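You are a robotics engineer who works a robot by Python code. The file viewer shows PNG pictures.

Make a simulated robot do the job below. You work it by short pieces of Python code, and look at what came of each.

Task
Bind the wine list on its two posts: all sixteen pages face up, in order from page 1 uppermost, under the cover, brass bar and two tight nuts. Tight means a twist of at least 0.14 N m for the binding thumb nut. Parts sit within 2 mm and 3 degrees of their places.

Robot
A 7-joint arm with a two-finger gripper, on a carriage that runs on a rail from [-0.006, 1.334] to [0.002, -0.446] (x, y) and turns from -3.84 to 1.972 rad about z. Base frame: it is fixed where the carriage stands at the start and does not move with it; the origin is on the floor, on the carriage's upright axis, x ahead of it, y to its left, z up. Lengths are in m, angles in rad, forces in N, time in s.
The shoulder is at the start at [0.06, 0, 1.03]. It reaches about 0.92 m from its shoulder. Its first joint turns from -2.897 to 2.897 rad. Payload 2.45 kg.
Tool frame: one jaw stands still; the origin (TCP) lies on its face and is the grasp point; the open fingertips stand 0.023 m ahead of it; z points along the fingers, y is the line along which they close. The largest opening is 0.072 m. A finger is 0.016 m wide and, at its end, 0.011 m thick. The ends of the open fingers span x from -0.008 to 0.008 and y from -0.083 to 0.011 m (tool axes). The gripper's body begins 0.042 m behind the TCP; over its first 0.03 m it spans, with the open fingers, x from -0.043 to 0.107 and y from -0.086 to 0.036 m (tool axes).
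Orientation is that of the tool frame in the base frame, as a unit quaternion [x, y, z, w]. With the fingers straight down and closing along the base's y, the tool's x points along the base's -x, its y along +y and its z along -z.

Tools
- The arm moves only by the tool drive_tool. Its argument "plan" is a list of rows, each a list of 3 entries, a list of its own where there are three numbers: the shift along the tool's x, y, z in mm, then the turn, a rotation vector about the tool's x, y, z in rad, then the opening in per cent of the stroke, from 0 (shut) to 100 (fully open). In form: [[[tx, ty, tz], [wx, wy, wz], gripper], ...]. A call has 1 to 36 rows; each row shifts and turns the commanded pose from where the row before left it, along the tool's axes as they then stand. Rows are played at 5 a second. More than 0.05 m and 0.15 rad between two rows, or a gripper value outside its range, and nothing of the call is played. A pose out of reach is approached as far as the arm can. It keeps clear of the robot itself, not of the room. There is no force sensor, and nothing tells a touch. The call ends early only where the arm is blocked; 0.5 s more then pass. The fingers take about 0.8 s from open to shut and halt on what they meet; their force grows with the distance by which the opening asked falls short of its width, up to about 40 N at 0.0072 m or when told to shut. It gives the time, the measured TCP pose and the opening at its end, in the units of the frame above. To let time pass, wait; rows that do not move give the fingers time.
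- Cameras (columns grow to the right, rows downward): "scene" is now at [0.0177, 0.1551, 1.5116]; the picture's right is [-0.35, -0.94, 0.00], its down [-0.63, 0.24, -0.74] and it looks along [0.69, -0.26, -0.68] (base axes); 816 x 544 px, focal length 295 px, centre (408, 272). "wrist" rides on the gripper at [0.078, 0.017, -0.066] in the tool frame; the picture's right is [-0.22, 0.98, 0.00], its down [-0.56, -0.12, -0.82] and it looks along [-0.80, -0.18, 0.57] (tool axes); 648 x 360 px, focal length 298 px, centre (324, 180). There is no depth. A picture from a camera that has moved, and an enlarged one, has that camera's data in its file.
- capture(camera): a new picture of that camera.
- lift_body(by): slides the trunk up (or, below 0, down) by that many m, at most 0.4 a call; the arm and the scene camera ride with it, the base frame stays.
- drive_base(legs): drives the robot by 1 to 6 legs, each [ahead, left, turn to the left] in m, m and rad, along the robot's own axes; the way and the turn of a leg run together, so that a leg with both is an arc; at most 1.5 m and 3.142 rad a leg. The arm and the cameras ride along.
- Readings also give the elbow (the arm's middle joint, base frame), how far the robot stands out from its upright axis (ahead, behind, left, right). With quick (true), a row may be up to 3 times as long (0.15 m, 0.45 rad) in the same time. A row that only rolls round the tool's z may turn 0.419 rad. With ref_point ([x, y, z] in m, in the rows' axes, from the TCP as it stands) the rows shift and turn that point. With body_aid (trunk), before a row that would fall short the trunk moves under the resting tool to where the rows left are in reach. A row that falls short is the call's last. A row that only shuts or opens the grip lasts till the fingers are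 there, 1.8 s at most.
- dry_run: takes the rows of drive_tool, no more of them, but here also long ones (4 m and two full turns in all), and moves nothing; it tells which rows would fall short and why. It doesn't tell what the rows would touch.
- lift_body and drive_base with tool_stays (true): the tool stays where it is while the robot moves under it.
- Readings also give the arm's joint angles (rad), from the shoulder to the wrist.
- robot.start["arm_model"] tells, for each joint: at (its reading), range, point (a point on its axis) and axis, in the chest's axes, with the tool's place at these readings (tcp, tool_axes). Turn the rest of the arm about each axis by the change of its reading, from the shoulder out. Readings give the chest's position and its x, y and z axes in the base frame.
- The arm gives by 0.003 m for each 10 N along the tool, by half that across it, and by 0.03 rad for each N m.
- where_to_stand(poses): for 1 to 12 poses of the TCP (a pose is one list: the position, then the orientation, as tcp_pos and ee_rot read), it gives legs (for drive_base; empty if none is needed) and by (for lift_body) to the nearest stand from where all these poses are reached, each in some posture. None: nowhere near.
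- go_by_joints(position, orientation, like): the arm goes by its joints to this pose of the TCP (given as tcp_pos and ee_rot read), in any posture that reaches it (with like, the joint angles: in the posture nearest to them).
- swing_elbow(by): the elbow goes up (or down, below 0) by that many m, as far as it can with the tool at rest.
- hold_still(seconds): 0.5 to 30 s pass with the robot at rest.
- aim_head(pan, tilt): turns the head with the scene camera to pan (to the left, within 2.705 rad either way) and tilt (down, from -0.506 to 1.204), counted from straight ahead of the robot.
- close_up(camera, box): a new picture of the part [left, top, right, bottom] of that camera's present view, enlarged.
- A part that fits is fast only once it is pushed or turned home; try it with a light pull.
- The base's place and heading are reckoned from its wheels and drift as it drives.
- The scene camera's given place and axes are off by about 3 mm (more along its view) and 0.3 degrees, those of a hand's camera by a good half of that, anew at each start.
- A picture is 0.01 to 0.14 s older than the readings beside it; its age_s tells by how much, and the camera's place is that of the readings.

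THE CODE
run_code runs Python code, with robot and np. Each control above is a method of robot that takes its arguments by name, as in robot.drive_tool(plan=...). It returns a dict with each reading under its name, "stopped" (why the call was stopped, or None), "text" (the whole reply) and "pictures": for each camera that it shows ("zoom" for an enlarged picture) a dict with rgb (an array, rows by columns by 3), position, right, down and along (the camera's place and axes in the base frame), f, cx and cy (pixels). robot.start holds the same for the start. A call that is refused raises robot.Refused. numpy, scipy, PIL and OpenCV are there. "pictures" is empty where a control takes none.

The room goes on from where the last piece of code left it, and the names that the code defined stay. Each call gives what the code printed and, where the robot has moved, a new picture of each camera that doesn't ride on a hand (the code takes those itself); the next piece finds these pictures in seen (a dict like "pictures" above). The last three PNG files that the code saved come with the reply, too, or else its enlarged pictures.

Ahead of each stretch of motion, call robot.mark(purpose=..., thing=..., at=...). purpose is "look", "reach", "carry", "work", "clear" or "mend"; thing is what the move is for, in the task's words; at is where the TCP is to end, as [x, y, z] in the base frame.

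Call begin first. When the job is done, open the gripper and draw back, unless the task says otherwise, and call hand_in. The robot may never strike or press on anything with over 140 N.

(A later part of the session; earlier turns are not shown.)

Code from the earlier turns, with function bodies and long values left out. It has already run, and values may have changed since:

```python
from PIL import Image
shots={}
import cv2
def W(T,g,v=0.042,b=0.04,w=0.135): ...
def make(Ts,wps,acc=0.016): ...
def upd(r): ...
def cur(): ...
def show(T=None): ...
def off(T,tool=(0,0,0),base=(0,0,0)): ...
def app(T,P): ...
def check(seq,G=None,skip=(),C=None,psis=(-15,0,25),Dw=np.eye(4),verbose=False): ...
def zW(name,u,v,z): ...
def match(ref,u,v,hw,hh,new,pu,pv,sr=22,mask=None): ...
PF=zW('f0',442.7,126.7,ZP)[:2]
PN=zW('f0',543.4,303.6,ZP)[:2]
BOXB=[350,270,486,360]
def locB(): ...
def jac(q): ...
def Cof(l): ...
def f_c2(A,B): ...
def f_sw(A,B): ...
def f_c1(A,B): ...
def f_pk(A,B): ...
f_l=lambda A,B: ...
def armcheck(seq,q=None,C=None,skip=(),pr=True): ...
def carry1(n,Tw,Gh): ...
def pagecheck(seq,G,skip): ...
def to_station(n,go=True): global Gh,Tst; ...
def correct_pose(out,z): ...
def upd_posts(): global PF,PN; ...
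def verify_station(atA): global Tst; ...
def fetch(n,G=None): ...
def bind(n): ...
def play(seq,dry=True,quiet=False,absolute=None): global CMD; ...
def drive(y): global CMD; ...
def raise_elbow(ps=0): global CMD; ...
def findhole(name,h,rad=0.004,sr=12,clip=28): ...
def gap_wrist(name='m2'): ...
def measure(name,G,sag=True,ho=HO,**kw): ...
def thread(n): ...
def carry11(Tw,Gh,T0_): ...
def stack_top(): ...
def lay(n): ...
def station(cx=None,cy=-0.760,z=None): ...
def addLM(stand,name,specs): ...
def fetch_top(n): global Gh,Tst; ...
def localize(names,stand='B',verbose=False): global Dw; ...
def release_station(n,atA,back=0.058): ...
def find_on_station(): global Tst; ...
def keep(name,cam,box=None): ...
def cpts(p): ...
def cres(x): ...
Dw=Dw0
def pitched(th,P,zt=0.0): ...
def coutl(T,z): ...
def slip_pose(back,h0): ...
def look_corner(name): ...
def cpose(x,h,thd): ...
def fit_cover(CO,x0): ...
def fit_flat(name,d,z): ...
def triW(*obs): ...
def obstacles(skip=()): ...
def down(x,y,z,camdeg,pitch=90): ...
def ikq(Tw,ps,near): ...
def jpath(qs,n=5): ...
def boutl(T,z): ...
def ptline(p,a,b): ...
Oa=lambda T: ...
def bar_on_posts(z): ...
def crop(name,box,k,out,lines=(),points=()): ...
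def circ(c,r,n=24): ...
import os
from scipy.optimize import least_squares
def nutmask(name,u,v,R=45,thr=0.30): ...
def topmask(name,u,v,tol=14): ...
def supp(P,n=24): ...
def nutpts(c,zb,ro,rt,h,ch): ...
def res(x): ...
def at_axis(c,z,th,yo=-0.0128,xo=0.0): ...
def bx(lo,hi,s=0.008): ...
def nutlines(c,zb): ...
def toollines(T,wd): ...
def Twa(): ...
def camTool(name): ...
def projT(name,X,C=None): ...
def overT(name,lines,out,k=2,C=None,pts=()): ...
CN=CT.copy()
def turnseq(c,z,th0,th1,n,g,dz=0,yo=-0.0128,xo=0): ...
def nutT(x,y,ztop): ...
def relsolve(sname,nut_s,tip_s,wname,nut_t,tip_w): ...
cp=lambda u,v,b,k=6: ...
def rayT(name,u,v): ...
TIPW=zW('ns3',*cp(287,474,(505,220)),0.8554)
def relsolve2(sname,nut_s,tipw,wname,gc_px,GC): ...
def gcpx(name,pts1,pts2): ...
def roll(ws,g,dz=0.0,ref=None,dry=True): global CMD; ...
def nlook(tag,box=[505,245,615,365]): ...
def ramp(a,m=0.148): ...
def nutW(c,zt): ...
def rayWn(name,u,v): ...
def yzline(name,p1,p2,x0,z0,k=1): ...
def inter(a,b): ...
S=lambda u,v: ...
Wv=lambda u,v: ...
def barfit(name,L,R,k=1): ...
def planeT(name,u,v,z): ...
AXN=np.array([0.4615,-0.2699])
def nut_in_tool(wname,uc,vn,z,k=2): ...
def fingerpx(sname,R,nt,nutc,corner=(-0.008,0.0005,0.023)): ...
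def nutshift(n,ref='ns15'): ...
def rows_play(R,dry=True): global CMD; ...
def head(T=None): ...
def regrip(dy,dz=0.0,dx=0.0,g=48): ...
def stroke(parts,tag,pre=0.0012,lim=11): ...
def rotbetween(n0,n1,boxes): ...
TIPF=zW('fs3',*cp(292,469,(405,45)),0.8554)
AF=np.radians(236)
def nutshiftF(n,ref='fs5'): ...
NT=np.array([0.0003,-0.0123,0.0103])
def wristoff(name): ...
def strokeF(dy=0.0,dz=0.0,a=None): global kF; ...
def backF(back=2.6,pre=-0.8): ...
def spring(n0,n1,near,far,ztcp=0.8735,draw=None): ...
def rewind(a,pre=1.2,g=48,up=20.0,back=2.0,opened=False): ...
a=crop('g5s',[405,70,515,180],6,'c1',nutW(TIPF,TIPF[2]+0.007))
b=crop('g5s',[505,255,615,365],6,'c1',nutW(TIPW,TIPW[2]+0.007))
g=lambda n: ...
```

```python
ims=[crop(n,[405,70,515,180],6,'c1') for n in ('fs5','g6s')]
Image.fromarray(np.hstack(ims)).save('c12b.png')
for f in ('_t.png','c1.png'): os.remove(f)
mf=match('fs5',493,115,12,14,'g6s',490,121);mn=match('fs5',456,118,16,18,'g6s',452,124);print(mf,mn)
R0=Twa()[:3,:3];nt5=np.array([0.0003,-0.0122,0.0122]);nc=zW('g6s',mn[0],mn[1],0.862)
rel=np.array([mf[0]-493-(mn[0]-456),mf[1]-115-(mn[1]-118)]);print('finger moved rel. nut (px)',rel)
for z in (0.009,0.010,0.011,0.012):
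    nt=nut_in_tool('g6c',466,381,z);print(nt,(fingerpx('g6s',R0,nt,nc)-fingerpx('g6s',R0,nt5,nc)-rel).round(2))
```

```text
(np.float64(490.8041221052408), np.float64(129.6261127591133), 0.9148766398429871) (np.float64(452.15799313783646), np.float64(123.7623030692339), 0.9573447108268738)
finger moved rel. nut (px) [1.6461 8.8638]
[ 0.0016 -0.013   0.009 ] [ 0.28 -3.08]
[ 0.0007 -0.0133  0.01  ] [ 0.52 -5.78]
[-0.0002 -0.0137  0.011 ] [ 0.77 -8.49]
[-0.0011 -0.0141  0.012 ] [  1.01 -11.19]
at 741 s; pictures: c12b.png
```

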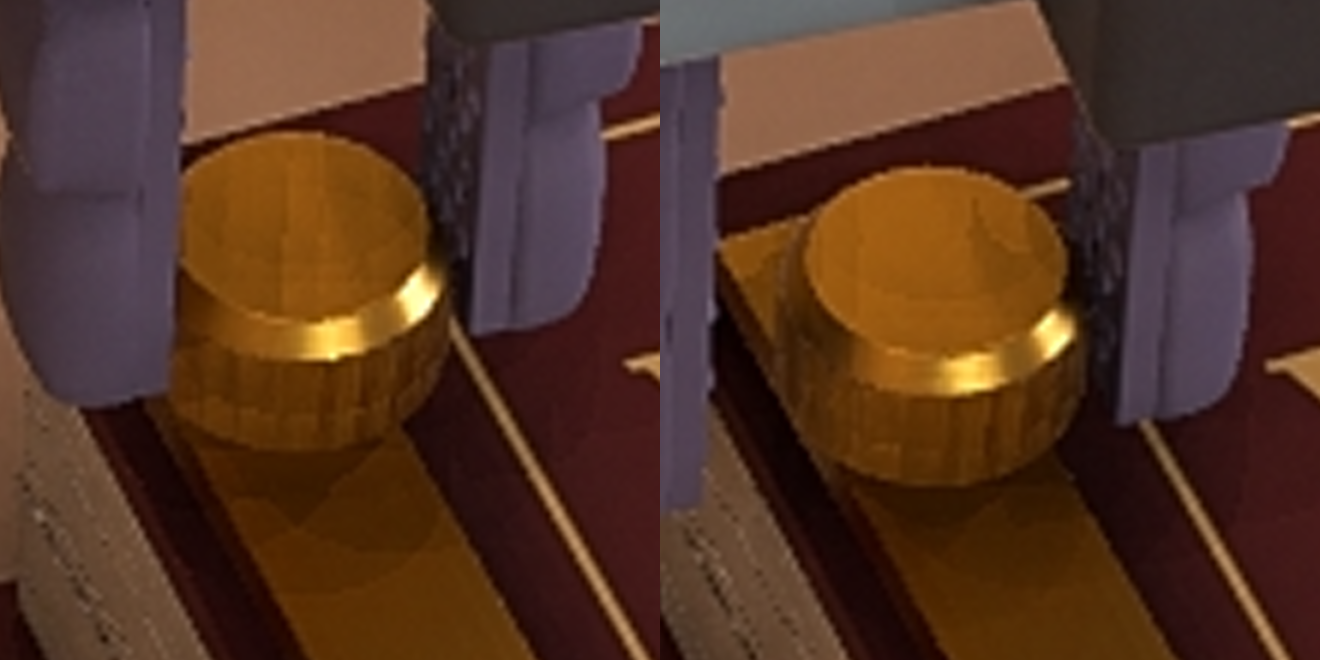

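```python
robot.mark(purpose='work',thing='nut',at=[float(v) for v in at_axis(PF+(AXN-PN),0.872,230)[:3,3]])
rows_play([[[2.0,-0.3,-0.6],[0,0,0],48],[[0,0,0],[0,0,0],0]],dry=False)
NT=np.array([0.0007,-0.0123,0.0087])
keep('x0','wrist',[250,75,358,135]);keep('x0f','wrist');keep('x0z','wrist',[225,65,405,165]);print(wristoff('x0z'))
roll(ramp(1.2),0,dz=0.0002)
keep('x1','wrist',[250,75,358,135]);keep('x1f','wrist')
Image.fromarray(np.vstack([g('x0'),g('x1')])).resize((972,1080),Image.BICUBIC).save('a2.png')
```

```text
t=742.3 tcp=[ 0.5787 -0.2798  0.8723] w=0.0247 q=[ 0.87  1.07  1.04  1.74 -1.42  1.2  -2.77] psi=49 chest=[ 0.0005 -0.156   1.0296] stop=None
(-2, 23, 0.96)
t=744.7 tcp=[ 0.5704 -0.2705  0.8711] w=0.0247 q=[ 0.84  1.02  0.98  1.78 -1.35  1.13 -1.56] psi=45 chest=[ 0.0004 -0.1559  1.0296] stop=None
heading 286.42 lag mrad 17.8 axis pt [ 0.5824 -0.2677  0.8624] tilt [-0.0024 -0.0032]
at 745 s; pictures: scene, a2.png
```

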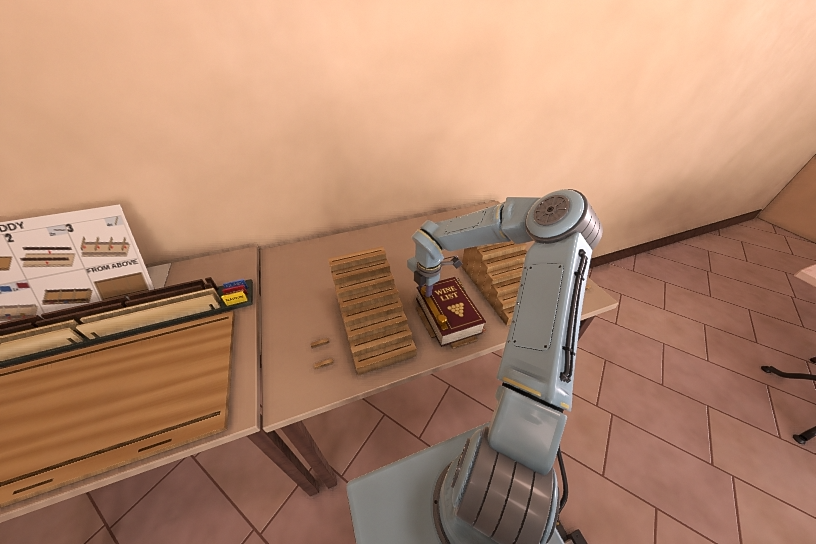

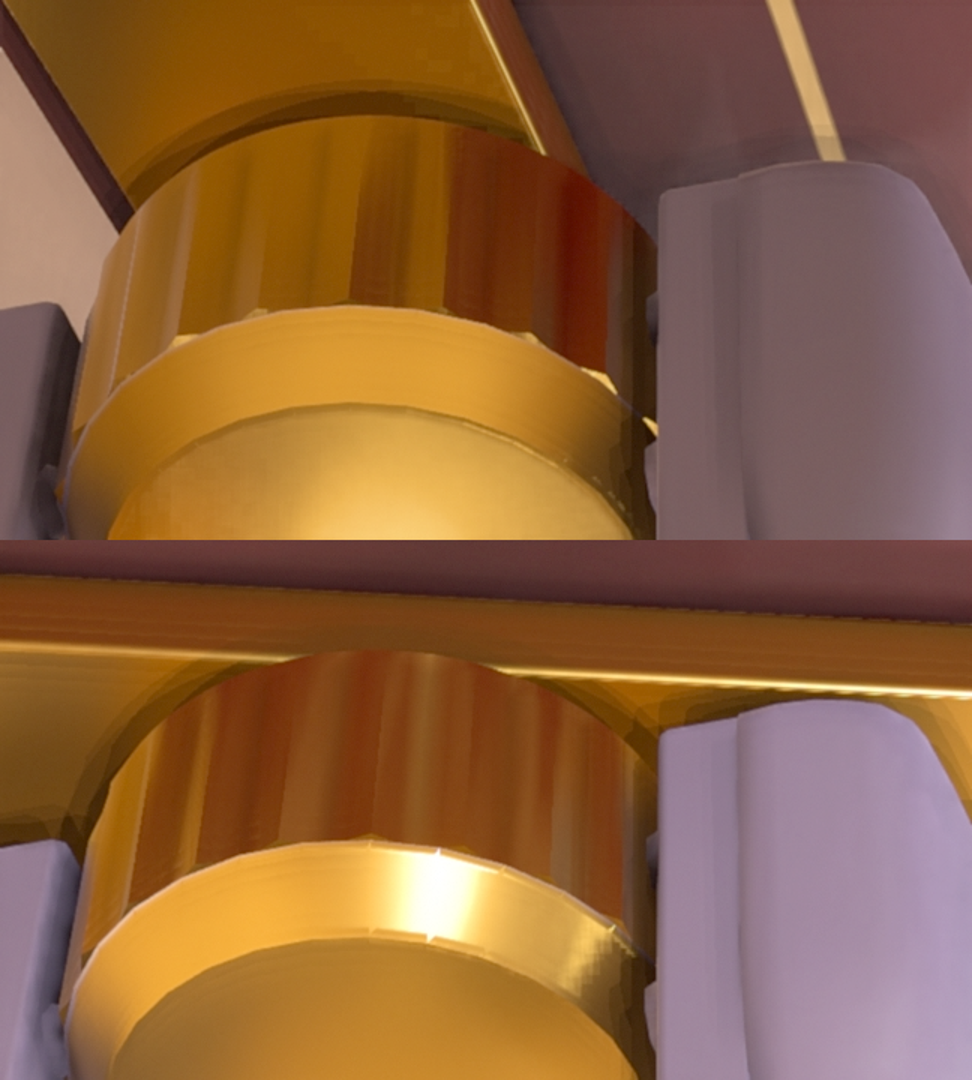

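```python
roll(ramp(0.46),0)
keep('x2','wrist',[250,75,358,135]);keep('x2f','wrist')
Image.fromarray(np.vstack([g('x1'),g('x2')])).resize((972,1080),Image.BICUBIC).save('a2.png')
Image.fromarray(cv2.resize(shots['x2f']['rgb'],None,fx=2,fy=2,interpolation=cv2.INTER_CUBIC)).save('a1.png')
```

```text
t=746.1 tcp=[ 0.5701 -0.2649  0.872 ] w=0.0247 q=[ 0.83  1.01  0.97  1.79 -1.33  1.11 -1.08] psi=44 chest=[ 0.0016 -0.1564  1.029 ] stop=None
heading 259.45 lag mrad -10.7 axis pt [ 0.5821 -0.2678  0.8633] tilt [0.0015 0.0013]
at 746 s; pictures: scene, a2.png, a1.png
```

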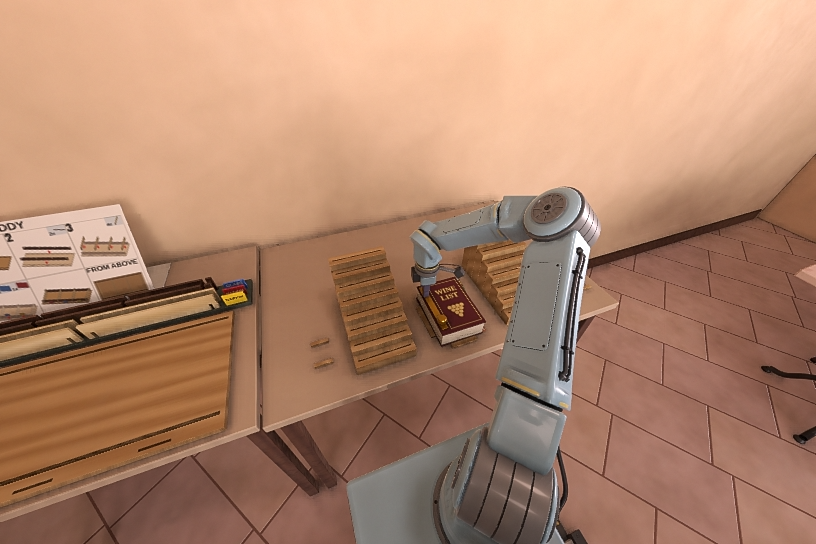

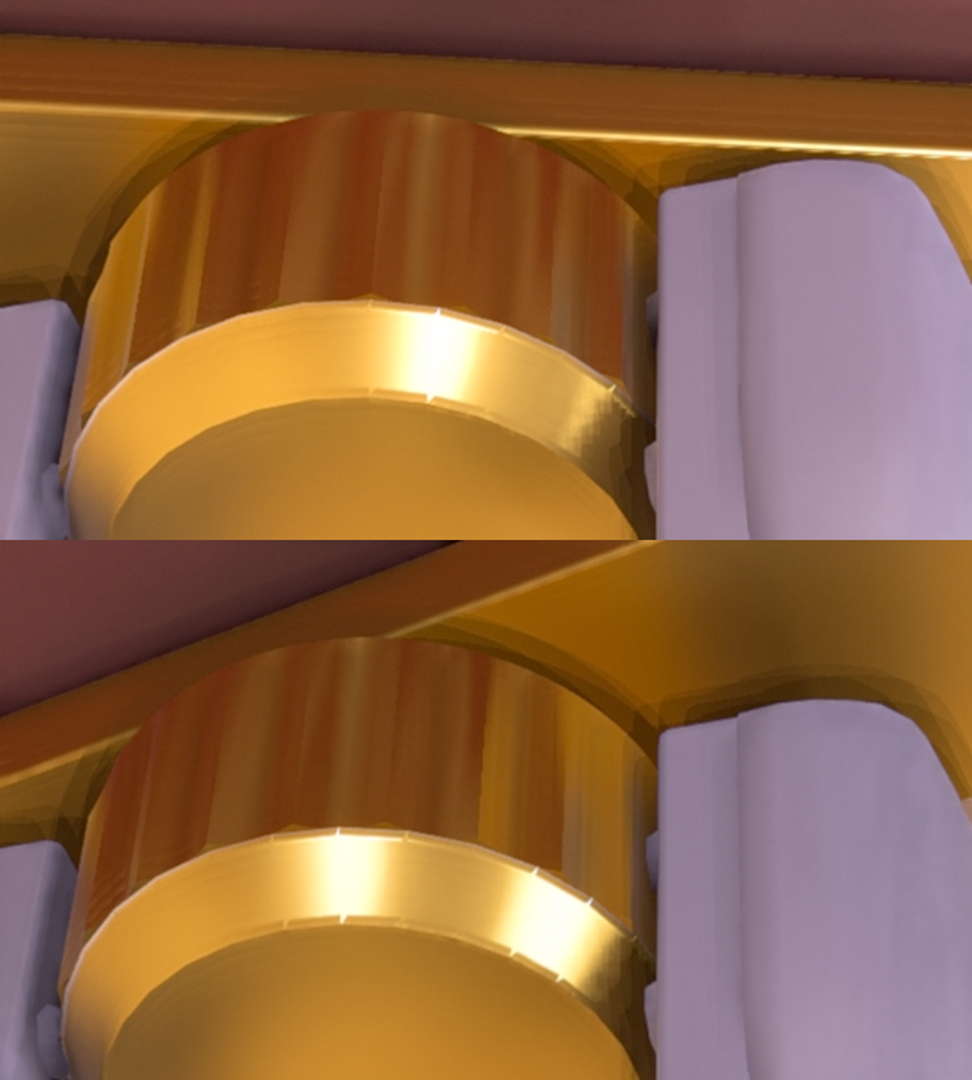

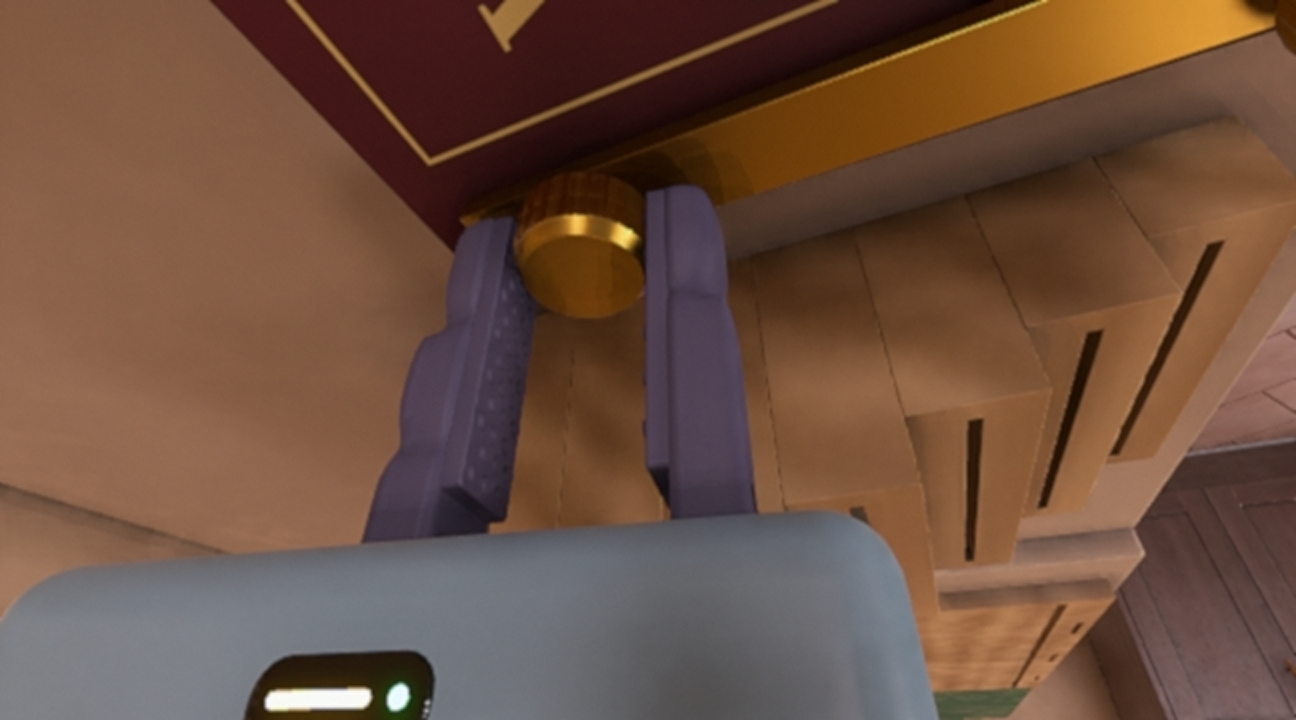

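```python
robot.mark(purpose='clear',thing='nut',at=[0.40,-0.20,1.0])
rows_play([[[0,0,0],[0,0,0],48]],dry=False)
keep('x3f','wrist')
spring('x2f','x3f',[(200,65,230,90),(230,0,280,35)],[(580,235,648,360),(620,160,648,220)],0.8715)
rotbetween('x2f','x3f',[(580,235,648,360),(620,160,648,220)])
Image.fromarray(np.vstack([shots['x2f']['rgb'],shots['x3f']['rgb']])).resize((972,1080),Image.BICUBIC).save('a2.png')
```

```text
t=746.7 tcp=[ 0.5697 -0.2647  0.8719] w=0.0339 q=[ 0.83  1.01  0.97  1.79 -1.33  1.11 -1.08] psi=44 chest=[ 0.0015 -0.1562  1.0291] stop=None
x2f 5 40 shift mm [-0.06  0.42 -0.24] turn mrad [-3.91  1.21  4.09] res 0.15
55 pts; hand turned (tool axes, mrad) [-2.61  0.21  3.9 ] median res px 0.05
at 747 s; pictures: scene, a2.png
```

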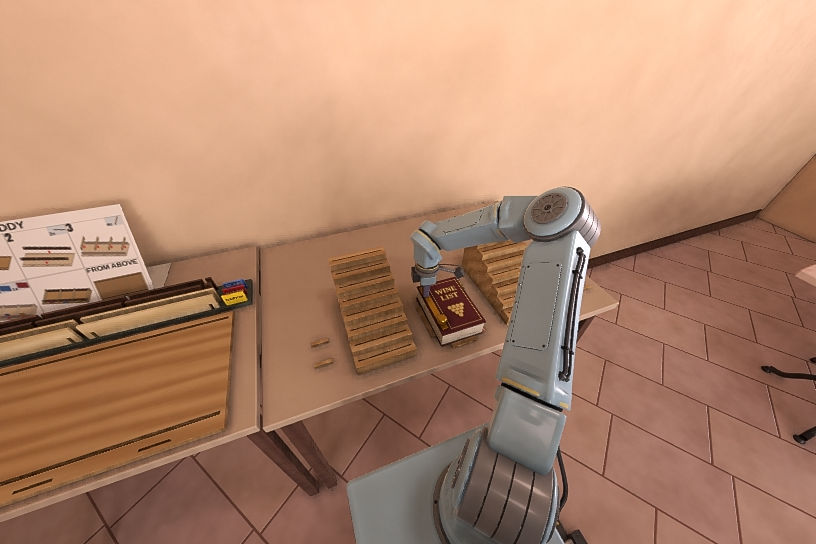

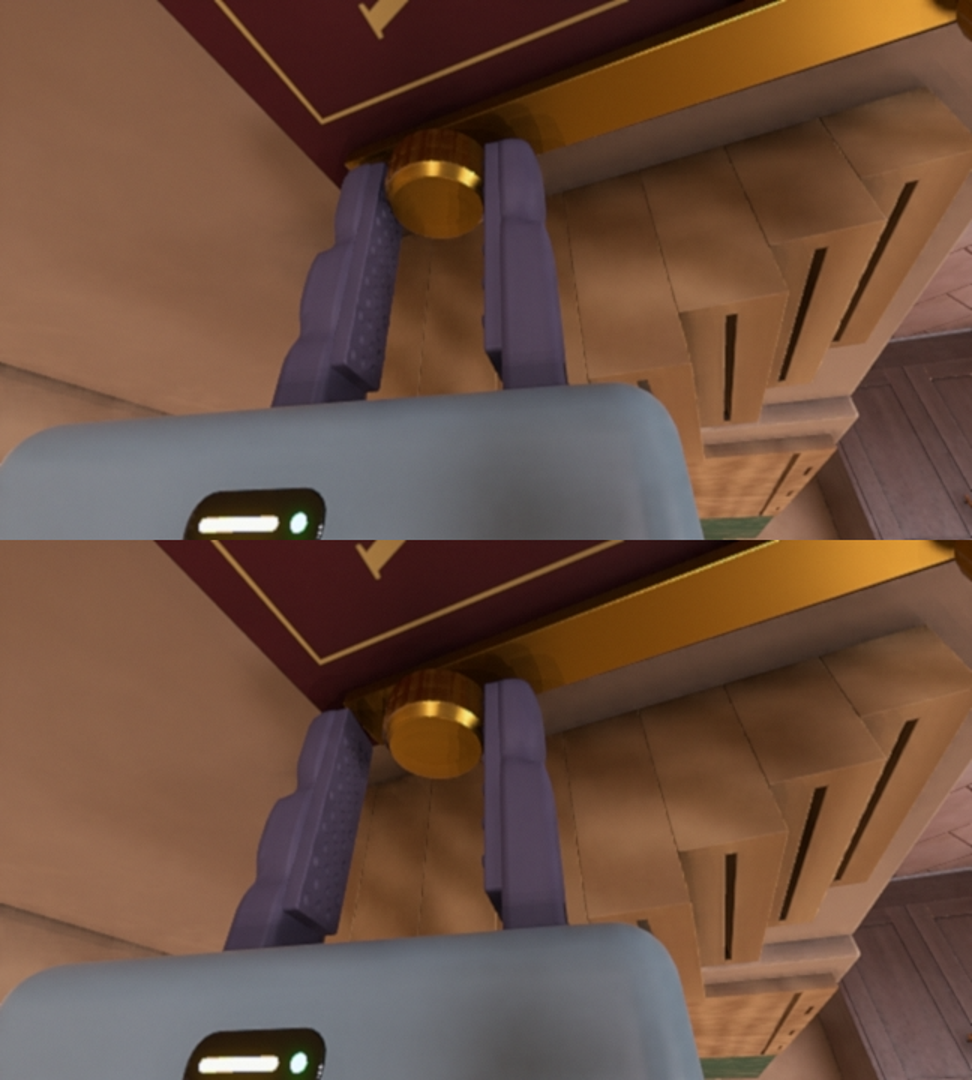

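```python
upd(robot.hold_still(seconds=1.5));show()
keep('x4f','wrist')
rotbetween('x3f','x4f',[(580,235,648,360),(620,160,648,220)])
rotbetween('x2f','x4f',[(580,235,648,360),(620,160,648,220)])
print(robot.start.keys());print(robot.start['arm_model'])
print(robot.start['text'][:3000])
```

```text
t=748.2 tcp=[ 0.5697 -0.2648  0.8719] w=0.0339 q=[ 0.83  1.01  0.97  1.79 -1.33  1.11 -1.08] psi=44 chest=[ 0.0014 -0.1561  1.0291] stop=None
58 pts; hand turned (tool axes, mrad) [ 1.71 -1.11 -0.58] median res px 0.67
53 pts; hand turned (tool axes, mrad) [-2.05 -1.07  3.96] median res px 0.65
dict_keys(['stopped', 'text', 'time_s', 'tcp_pos', 'ee_rot', 'gripper_width', 'joint angles', 'elbow', 'trunk travel left (down, up)', 'robot x, y, heading', 'stands out', 'chest position', 'chest axes', 'head pan, tilt', 'pictures', 'arm_model'])
{'at': [1.52542, 0.12968, 0.2412, 1.73364, -0.47752, 1.52455, -1.72229], 'range': [[-2.86234, 2.86234], [-1.46608, 2.05949], [-2.56563, 2.56563], [0.03491, 2.56563], [-2.86234, 2.86234], [-2.86234, 2.86234], [-3.00197, 3.00197]], 'point': [[0.06, 0.0, -0.1684], [0.06, 0.0, 0.0], [0.0607, -0.0157, 0.1207], [0.0732, -0.0888, 0.3977], [0.104, -0.1947, 0.4048], [0.1651, -0.397, 0.3421], [0.1652, -0.397, 0.2721]], 'axis': [[0.0, 0.0, -1.0], [0.999, 0.0454, 0.0], [0.0059, -0.1291, 0.9916], [0.9593, 0.2807, 0.0309], [0.2776, -0.9175, -0.2847], [0.8561, -0.131, -0.5], [0.0002, -0.0001, -1.0]], 'slides': [False, False, False, False, False, False, False], 'tcp': [0.1652, -0.397, 0.1605], 'tool_axes': [[-1.0, 0.0003, -0.0002], [0.0003, 1.0, -0.0001], [0.0002, -0.0001, -1.0]]}
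time_s: 0.0
tcp_pos: [0.1649, -0.3971, 1.1909]
ee_rot: [0.0, 1.0, 0.001, 0.0]
gripper_width: 0.0721
joint angles: [1.525, 0.129, 0.241, 1.733, -0.478, 1.524, -1.723]
elbow: [0.0732, -0.0907, 1.4285]
trunk travel left (down, up): [-0.513, 0.077]
robot x, y, heading: [-0.0009, -0.0046, 0.002]
stands out: [0.223, 0.228, 1.545, 0.657]
chest position: [-0.0002, -0.0002, 1.0303]
chest axes: [[1.0, 0.0, 0.0], [0.0, 1.0, 0.0], [0.0, 0.0, 1.0]]
head pan, tilt: [-0.363, 0.744]
at 748 s; pictures: scene
```

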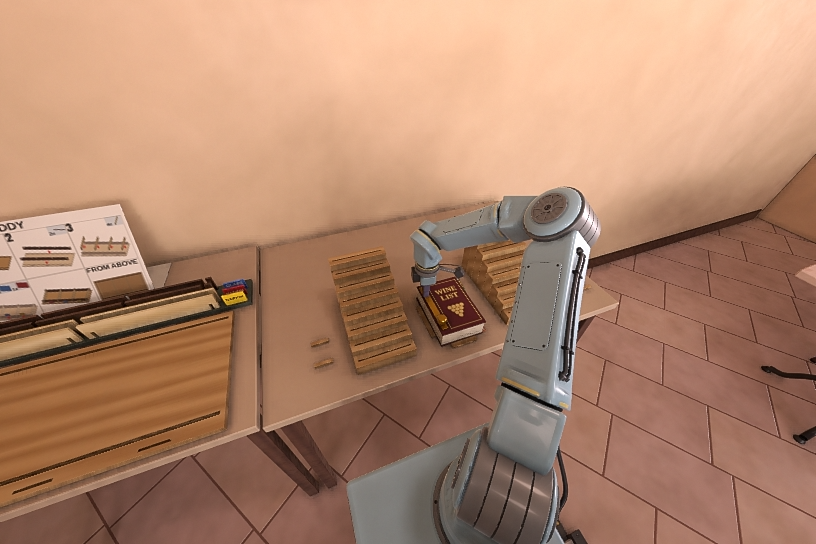

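```python
keep('x5f','wrist')
Image.fromarray(np.vstack([np.hstack([shots['x3f']['rgb'],shots['x4f']['rgb']]),np.hstack([shots['x5f']['rgb'],np.clip(128+3*(shots['x5f']['rgb'].astype(int)-shots['x3f']['rgb']),0,255).astype(np.uint8)])])).save('a2.png')
rotbetween('x3f','x5f',[(580,235,648,360),(620,160,648,220)]);rotbetween('x2f','x5f',[(580,235,648,360),(620,160,648,220)])
```

```text
59 pts; hand turned (tool axes, mrad) [-0.03 -0.81  0.34] median res px 0.1
55 pts; hand turned (tool axes, mrad) [-2.8  -0.55  4.37] median res px 0.1
at 748 s; pictures: a2.png
```

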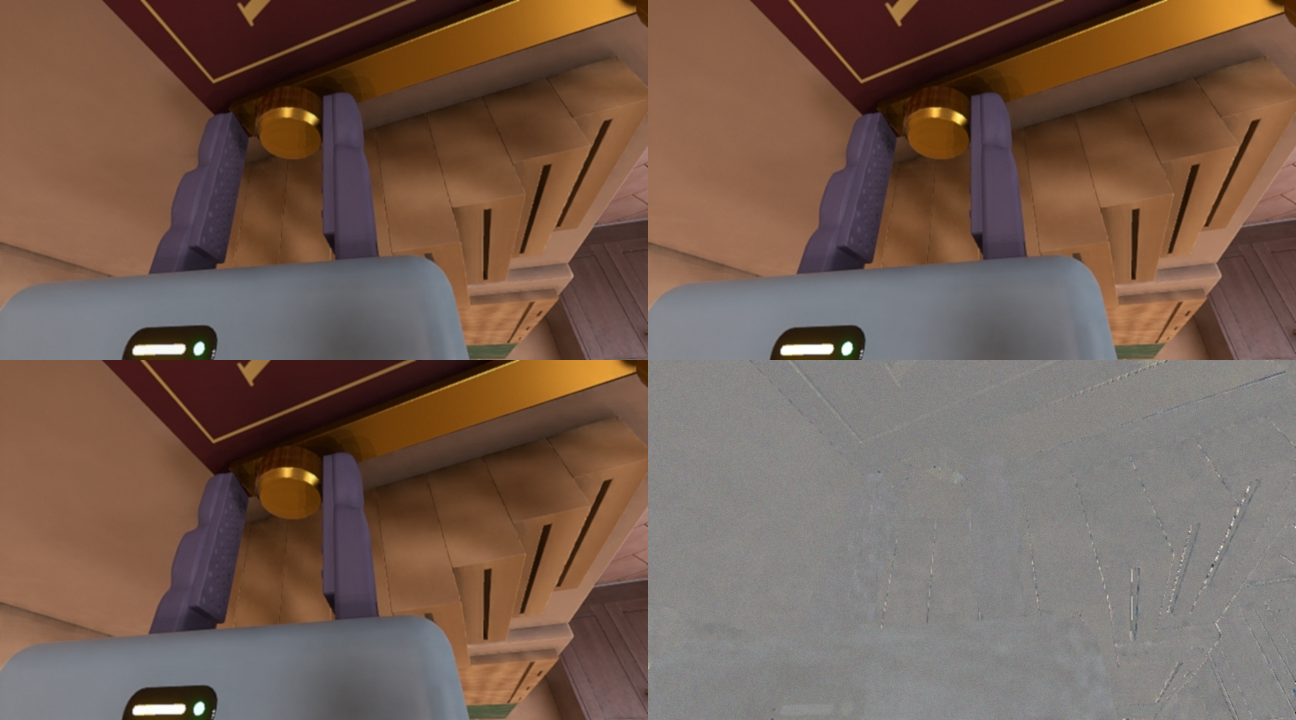

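```python
def compl(q,kk):
    T,J=jac(np.array(q,float));R=T[:3,:3];Jt=np.vstack([R.T@J[:3],R.T@J[3:]]);return Jt@np.diag(1/np.array(kk))@Jt.T
q0=robot.start['joint angles']
ev={'free5':([0.565,0.87,0.56,1.695,-0.865,0.9,1.14],[0.18,1.65,-1.04,0.04,0.47,-0.02]),
    'free6':([0.61,0.89,0.63,1.7,-0.945,0.92,1.2],[2.04,0.6,-0.08,2.55,3.64,0.92]),
    'near':([0.26,0.61,-0.06,2.155,-0.02,0.44,2.8],[-0.16,1.21,-0.03,1.4,0.31,5.26]),
    'far':([0.83,1.01,0.97,1.79,-1.33,1.11,-1.08],[-0.06,0.42,-0.24,-3.5,0.8,4.3])}
for r1 in (1.0,0.5,2):
  for r34 in (1.0,0.6):
    def f(x):
        k,a,b=np.exp(x);C=compl(q0,[k*r1,k,k*r34,k*r34,a,a,b])
        return [np.log(C[2,2]/3e-4),np.log((C[0,0]+C[1,1])/2/1.5e-4),np.log(C[5,5]/0.03),0.05*np.log(a/k*4)]
    s=least_squares(f,np.log([1000,300,35]));k,a,b=np.exp(s.x);kk=[k*r1,k,k*r34,k*r34,a,a,b]
    out={}
    for n,(q,dl) in ev.items():
        w=np.linalg.solve(compl(q,kk),np.array(dl)/1000);out[n]=round(float(w[5]-(0.0005*w[1]+0.0123*w[0])),3)
    print(np.round(kk),s.fun.round(2),out)
```

```text
[1103. 1103. 1103. 1103. 4642. 4642.   36.] [-0.22  0.22 -0.    0.14] {'free5': 0.499, 'free6': 0.367, 'near': 0.103, 'far': 0.067}
[1431. 1431.  859.  859. 5328. 5328.   36.] [-0.25  0.25 -0.    0.14] {'free5': 0.522, 'free6': 0.423, 'near': 0.115, 'far': 0.075}
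[ 653. 1306. 1306. 1306. 6501. 6501.   36.] [-0.39  0.39 -0.    0.15] {'free5': 0.72, 'free6': 0.524, 'near': 0.108, 'far': 0.06}
[ 817. 1633.  980.  980. 6820. 6820.   36.] [-0.38  0.38 -0.    0.14] {'free5': 0.698, 'free6': 0.554, 'near': 0.112, 'far': 0.064}
[1982.  991.  991.  991. 3040. 3040.   35.] [-0.12  0.12 -0.    0.13] {'free5': 0.313, 'free6': 0.224, 'near': 0.09, 'far': 0.083}
[2642. 1321.  793.  793. 4191. 4191.   35.] [-0.17  0.17 -0.    0.13] {'free5': 0.382, 'free6': 0.314, 'near': 0.121, 'far': 0.099}
at 748 s; pictures: none, as the robot has not moved
```

```python
robot.mark(purpose='work',thing='nut',at=[float(v) for v in at_axis([0.5835,-0.268],0.872,240)[:3,3]])
keep('y_s0','scene',BOXB)
rows_play([[[0,-2.4,0],[0,0,0],44],[[0,0,0],[0,0,0],0]],dry=False)
keep('y0','wrist',[250,75,358,135]);keep('y0f','wrist');keep('y_s1','scene',BOXB)
roll([0.05,0.09,0.09,0.09,0.06],0)
keep('y1','wrist',[250,75,358,135]);keep('y1f','wrist');keep('y_s2','scene',BOXB)
Image.fromarray(np.vstack([g('y0'),g('y1')])).resize((972,1080),Image.BICUBIC).save('a2.png')
for n in ('y_s0','y_s1','y_s2'): print(n,np.round(match('fs5',635,240,30,24,n,635,240),2),np.round(match('fs5',250,200,40,20,n,250,200),2))
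```

```text
t=749.1 tcp=[ 0.5705 -0.265   0.8719] w=0.0241 q=[ 0.83  1.01  0.97  1.78 -1.33  1.12 -1.09] psi=44 chest=[ 0.0012 -0.156   1.0291] stop=None
t=750.6 tcp=[ 0.5733 -0.2614  0.873 ] w=0.0241 q=[ 0.8   1.    0.94  1.78 -1.31  1.1  -0.72] psi=43 chest=[ 0.0001 -0.156   1.0301] stop=None
heading 238.57 lag mrad 18.3 axis pt [ 0.5834 -0.2684  0.8643] tilt [-0.0035 -0.002 ]
y_s0 [632.65 238.44   0.98] [250.77 198.02   0.99]
y_s1 [632.55 238.15   0.98] [250.32 198.1    0.99]
y_s2 [632.04 239.58   0.98] [249.91 199.97   1.  ]
at 751 s; pictures: scene, a2.png
```

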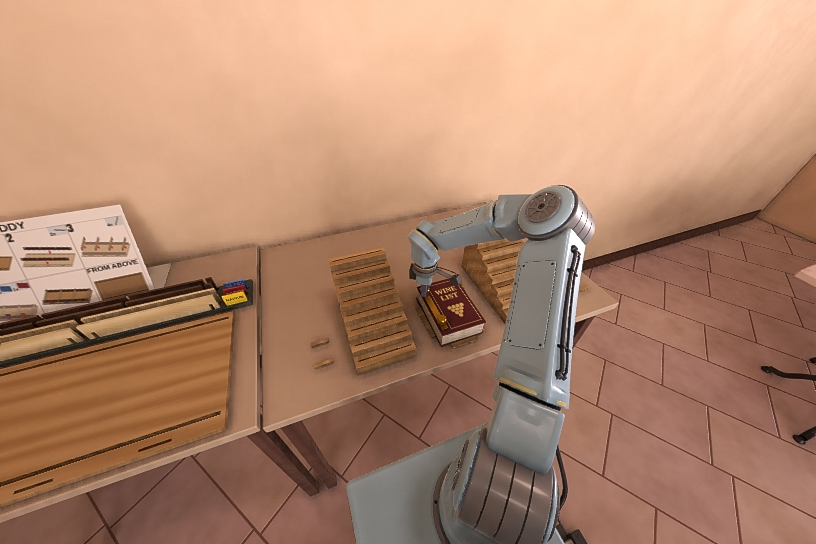

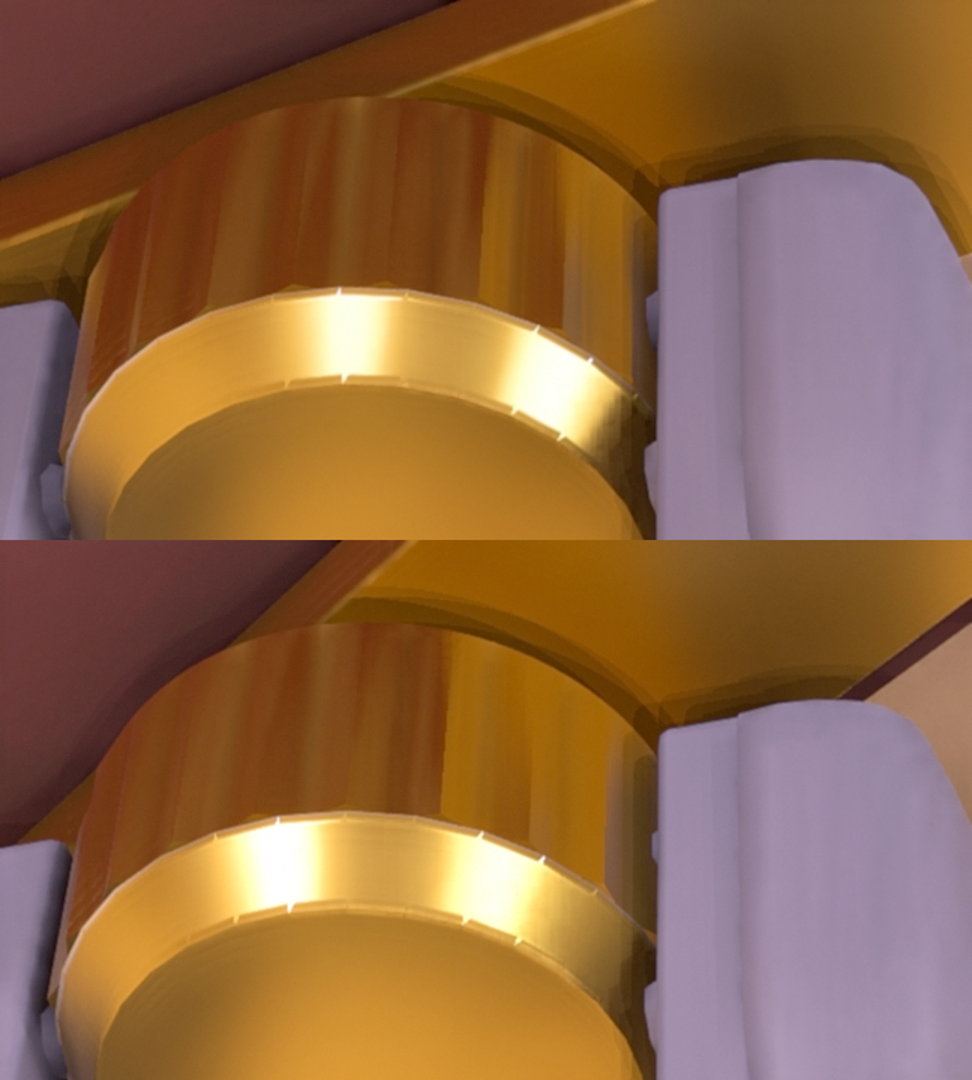

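```python
robot.mark(purpose='clear',thing='nut',at=[float(v) for v in off(cur(),base=[0,0,0.022])[:3,3]])
rows_play([[[0,1.0,0],[0,0,0],48]],dry=False)
keep('y2f','wrist')
Image.fromarray(np.vstack([shots['y1f']['rgb'],shots['y2f']['rgb']])).resize((972,1080),Image.BICUBIC).save('a2.png')
```

```text
t=751.2 tcp=[ 0.573  -0.2612  0.873 ] w=0.0344 q=[ 0.8   1.    0.94  1.77 -1.3   1.1  -0.7 ] psi=43 chest=[ 0.0003 -0.156   1.03  ] stop=None
at 751 s; pictures: scene, a2.png
```

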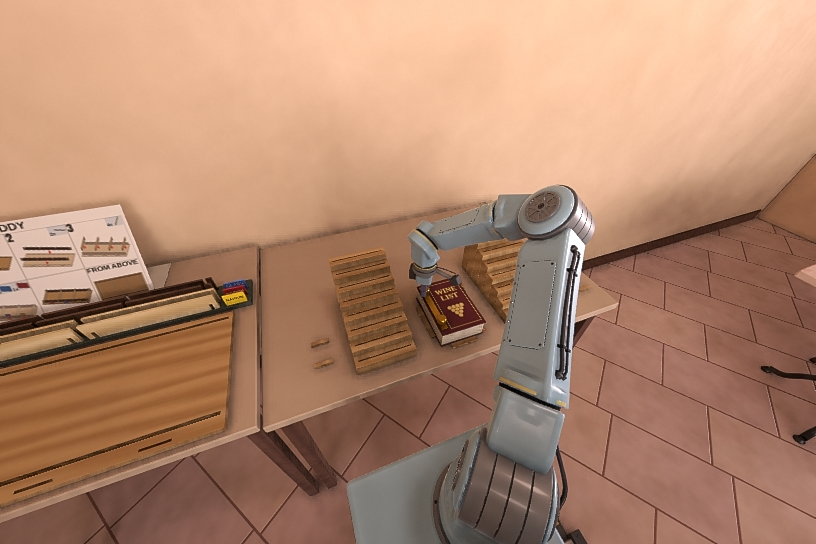

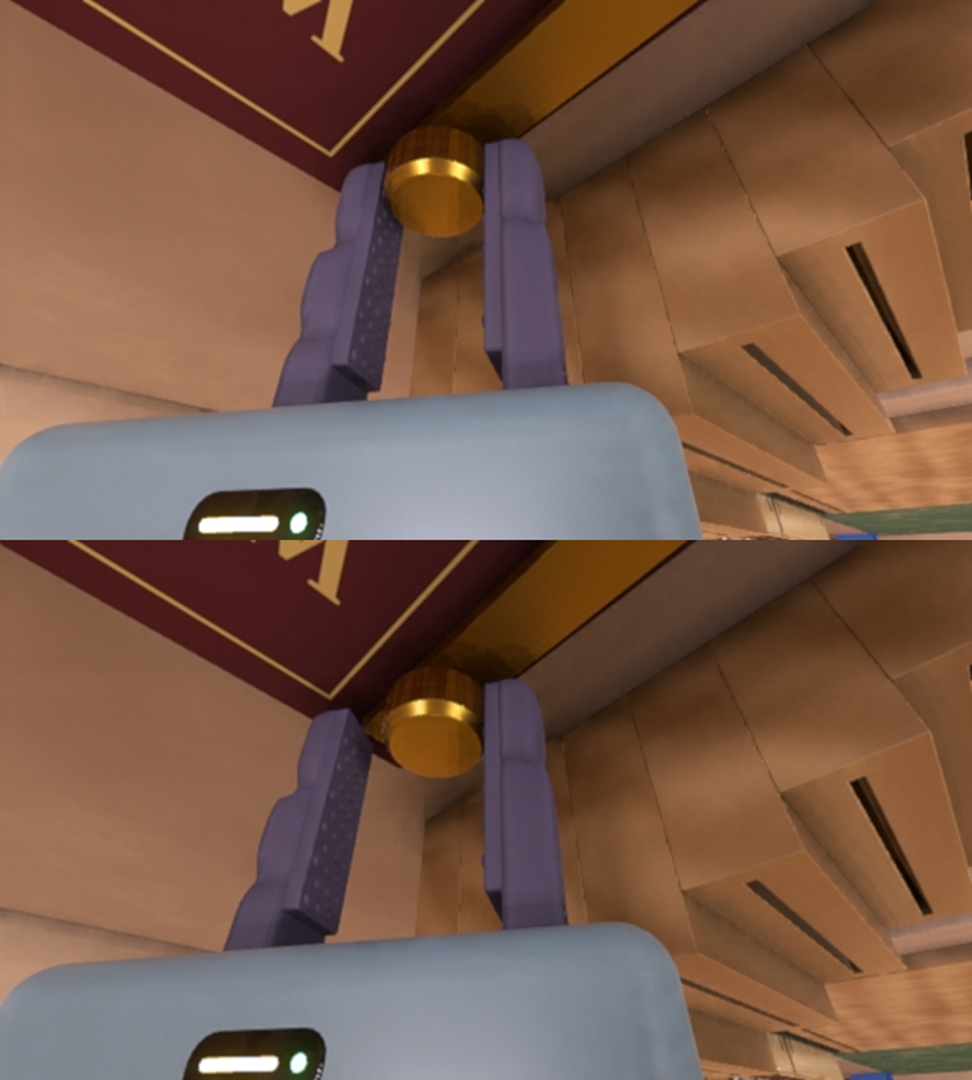

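```python
w=rotbetween('y1f','y2f',[(470,140,648,360)]);w2=rotbetween('y1f','y2f',[(500,300,648,360)])
print('twist N m',round(w[2]/0.03,2),round(w2[2]/0.03,2),'heading',np.degrees(head())%360)
```

```text
43 pts; hand turned (tool axes, mrad) [-12.36   3.75  18.71] median res px 0.22
66 pts; hand turned (tool axes, mrad) [-8.35  2.26 18.58] median res px 0.28
twist N m 0.62 0.62 heading 237.38614705327285
at 751 s; pictures: none, as the robot has not moved
```

```python
T0=cur()
w1=off(T0,tool=[0,0.002,0],base=[0,0,0.04]);w2=off(T0,base=[-0.06,-0.03,0.16])
seq=[(off(T0,tool=[0,0.0018,-0.002]),48)]+make(off(T0,tool=[0,0.0018,-0.002]),[W(w1,48,v=0.02,b=0.015),W(w2,70)])
check(seq[3:],Dw=Dw,psis=(20,));armcheck(seq)
robot.mark(purpose='clear',thing='wine list',at=[float(v) for v in w2[:3,3]])
play(seq)
locB();keep('end0','scene',[400,265,502,355]);keep('end1','scene',BOXB);keep('endw','wrist')
Image.fromarray(shots['end0']['rgb']).save('a1.png')
Image.fromarray(cv2.resize(shots['endw']['rgb'],None,fx=2,fy=2,interpolation=cv2.INTER_CUBIC)).save('a2.png')
print(shots['end0']['rgb'].shape,shots['end0']['f'])
```

```text
5 rows {'body': (0.076, 'stepL5', 0), 'fingers': (0.0495, 'post2', 0), 'wrist': (0.1071, 'stepL6', 0), 'joint': (0.7295, None, 4), 'arm': (0.1504, 'stepL6', 0)}
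arm {'upper': (0.318, 'stack', 0), 'elbow': (0.325, 'stack', 0), 'fore': (0.112, 'stepL6', 0), 'wrist': (0.063, 'stepL5', 0)} joint margin 0.73 psi 43 -> 39
t=753.2 tcp=[ 0.5132 -0.291   1.0344] w=0.0506 q=[ 1.08  0.69  1.17  1.84 -1.08  1.31 -1.  ] psi=39 chest=[ 0.0013 -0.1551  1.03  ] stop=None err_mm=[0.2 0.2 1.4] rot_mrad=[ 3.8 -7.  -0. ]
loc n=9 D=[-1.   -0.7   0.28  0.25] maxres=0.54
(544, 816, 3) 1782.7
at 753 s; pictures: scene, a1.png, a2.png
```

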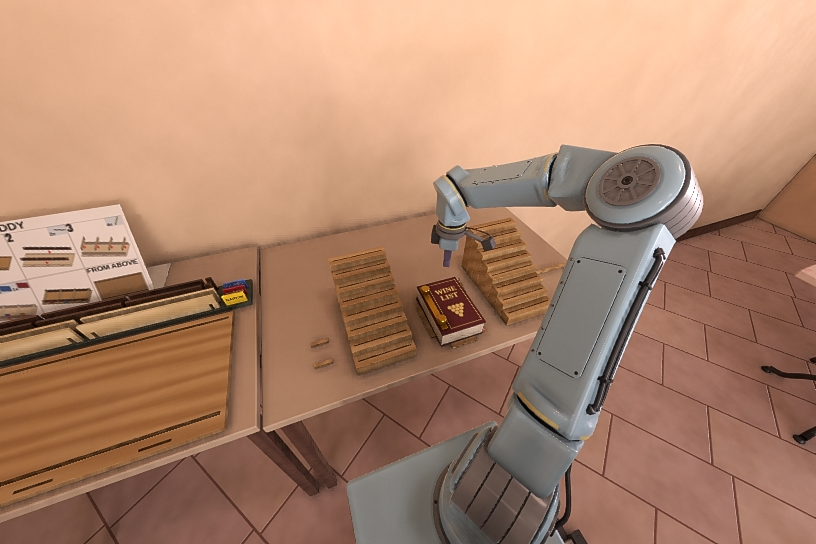

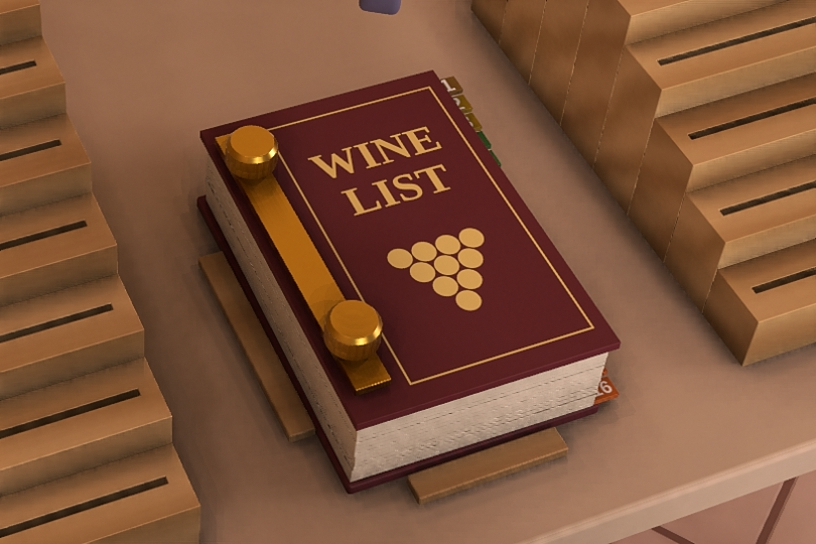

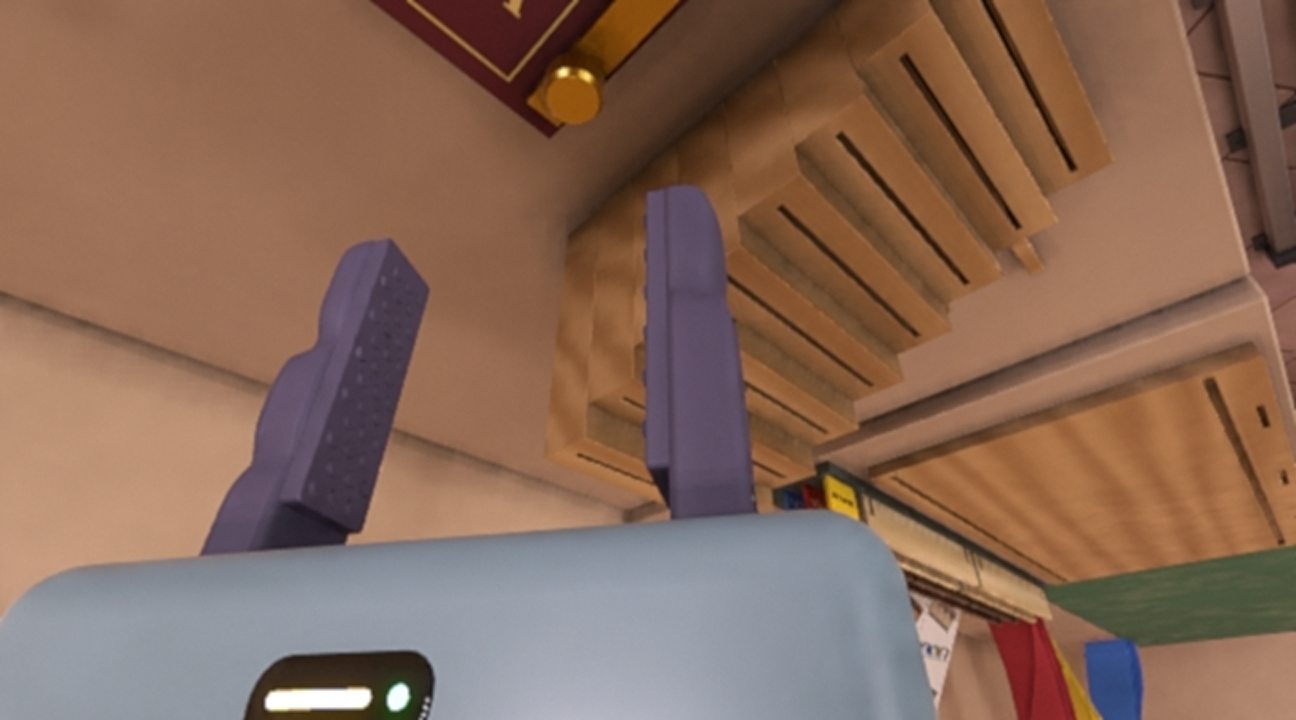

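```python
keep('end2','scene',BOXB)
for n in ('end2',): nutshift(n);nutshiftF(n)
# far end: bar and cover corners, hand camera (side view) against the scene camera
a=crop('end2',[395,80,505,170],8,'c1');a=np.clip((a/255.)**0.7*255,0,255).astype(np.uint8);Image.fromarray(a).save('a1.png')
Image.fromarray(cv2.resize(g('v1z'),None,fx=2,fy=2,interpolation=cv2.INTER_CUBIC)).save('a2.png')
b=crop('end2',[500,260,816,480],4,'c1');Image.fromarray(b).save('a3.png')
for f in ('_t.png','c1.png'): os.remove(f)
```

```text
end2 [553.74 302.3    0.93] [609.08 349.59   0.97] down mm 3.44
end2 [452.99 122.06   0.88] [527.07 138.94   1.  ] down mm 3.63
at 753 s; pictures: a1.png, a2.png, a3.png
```

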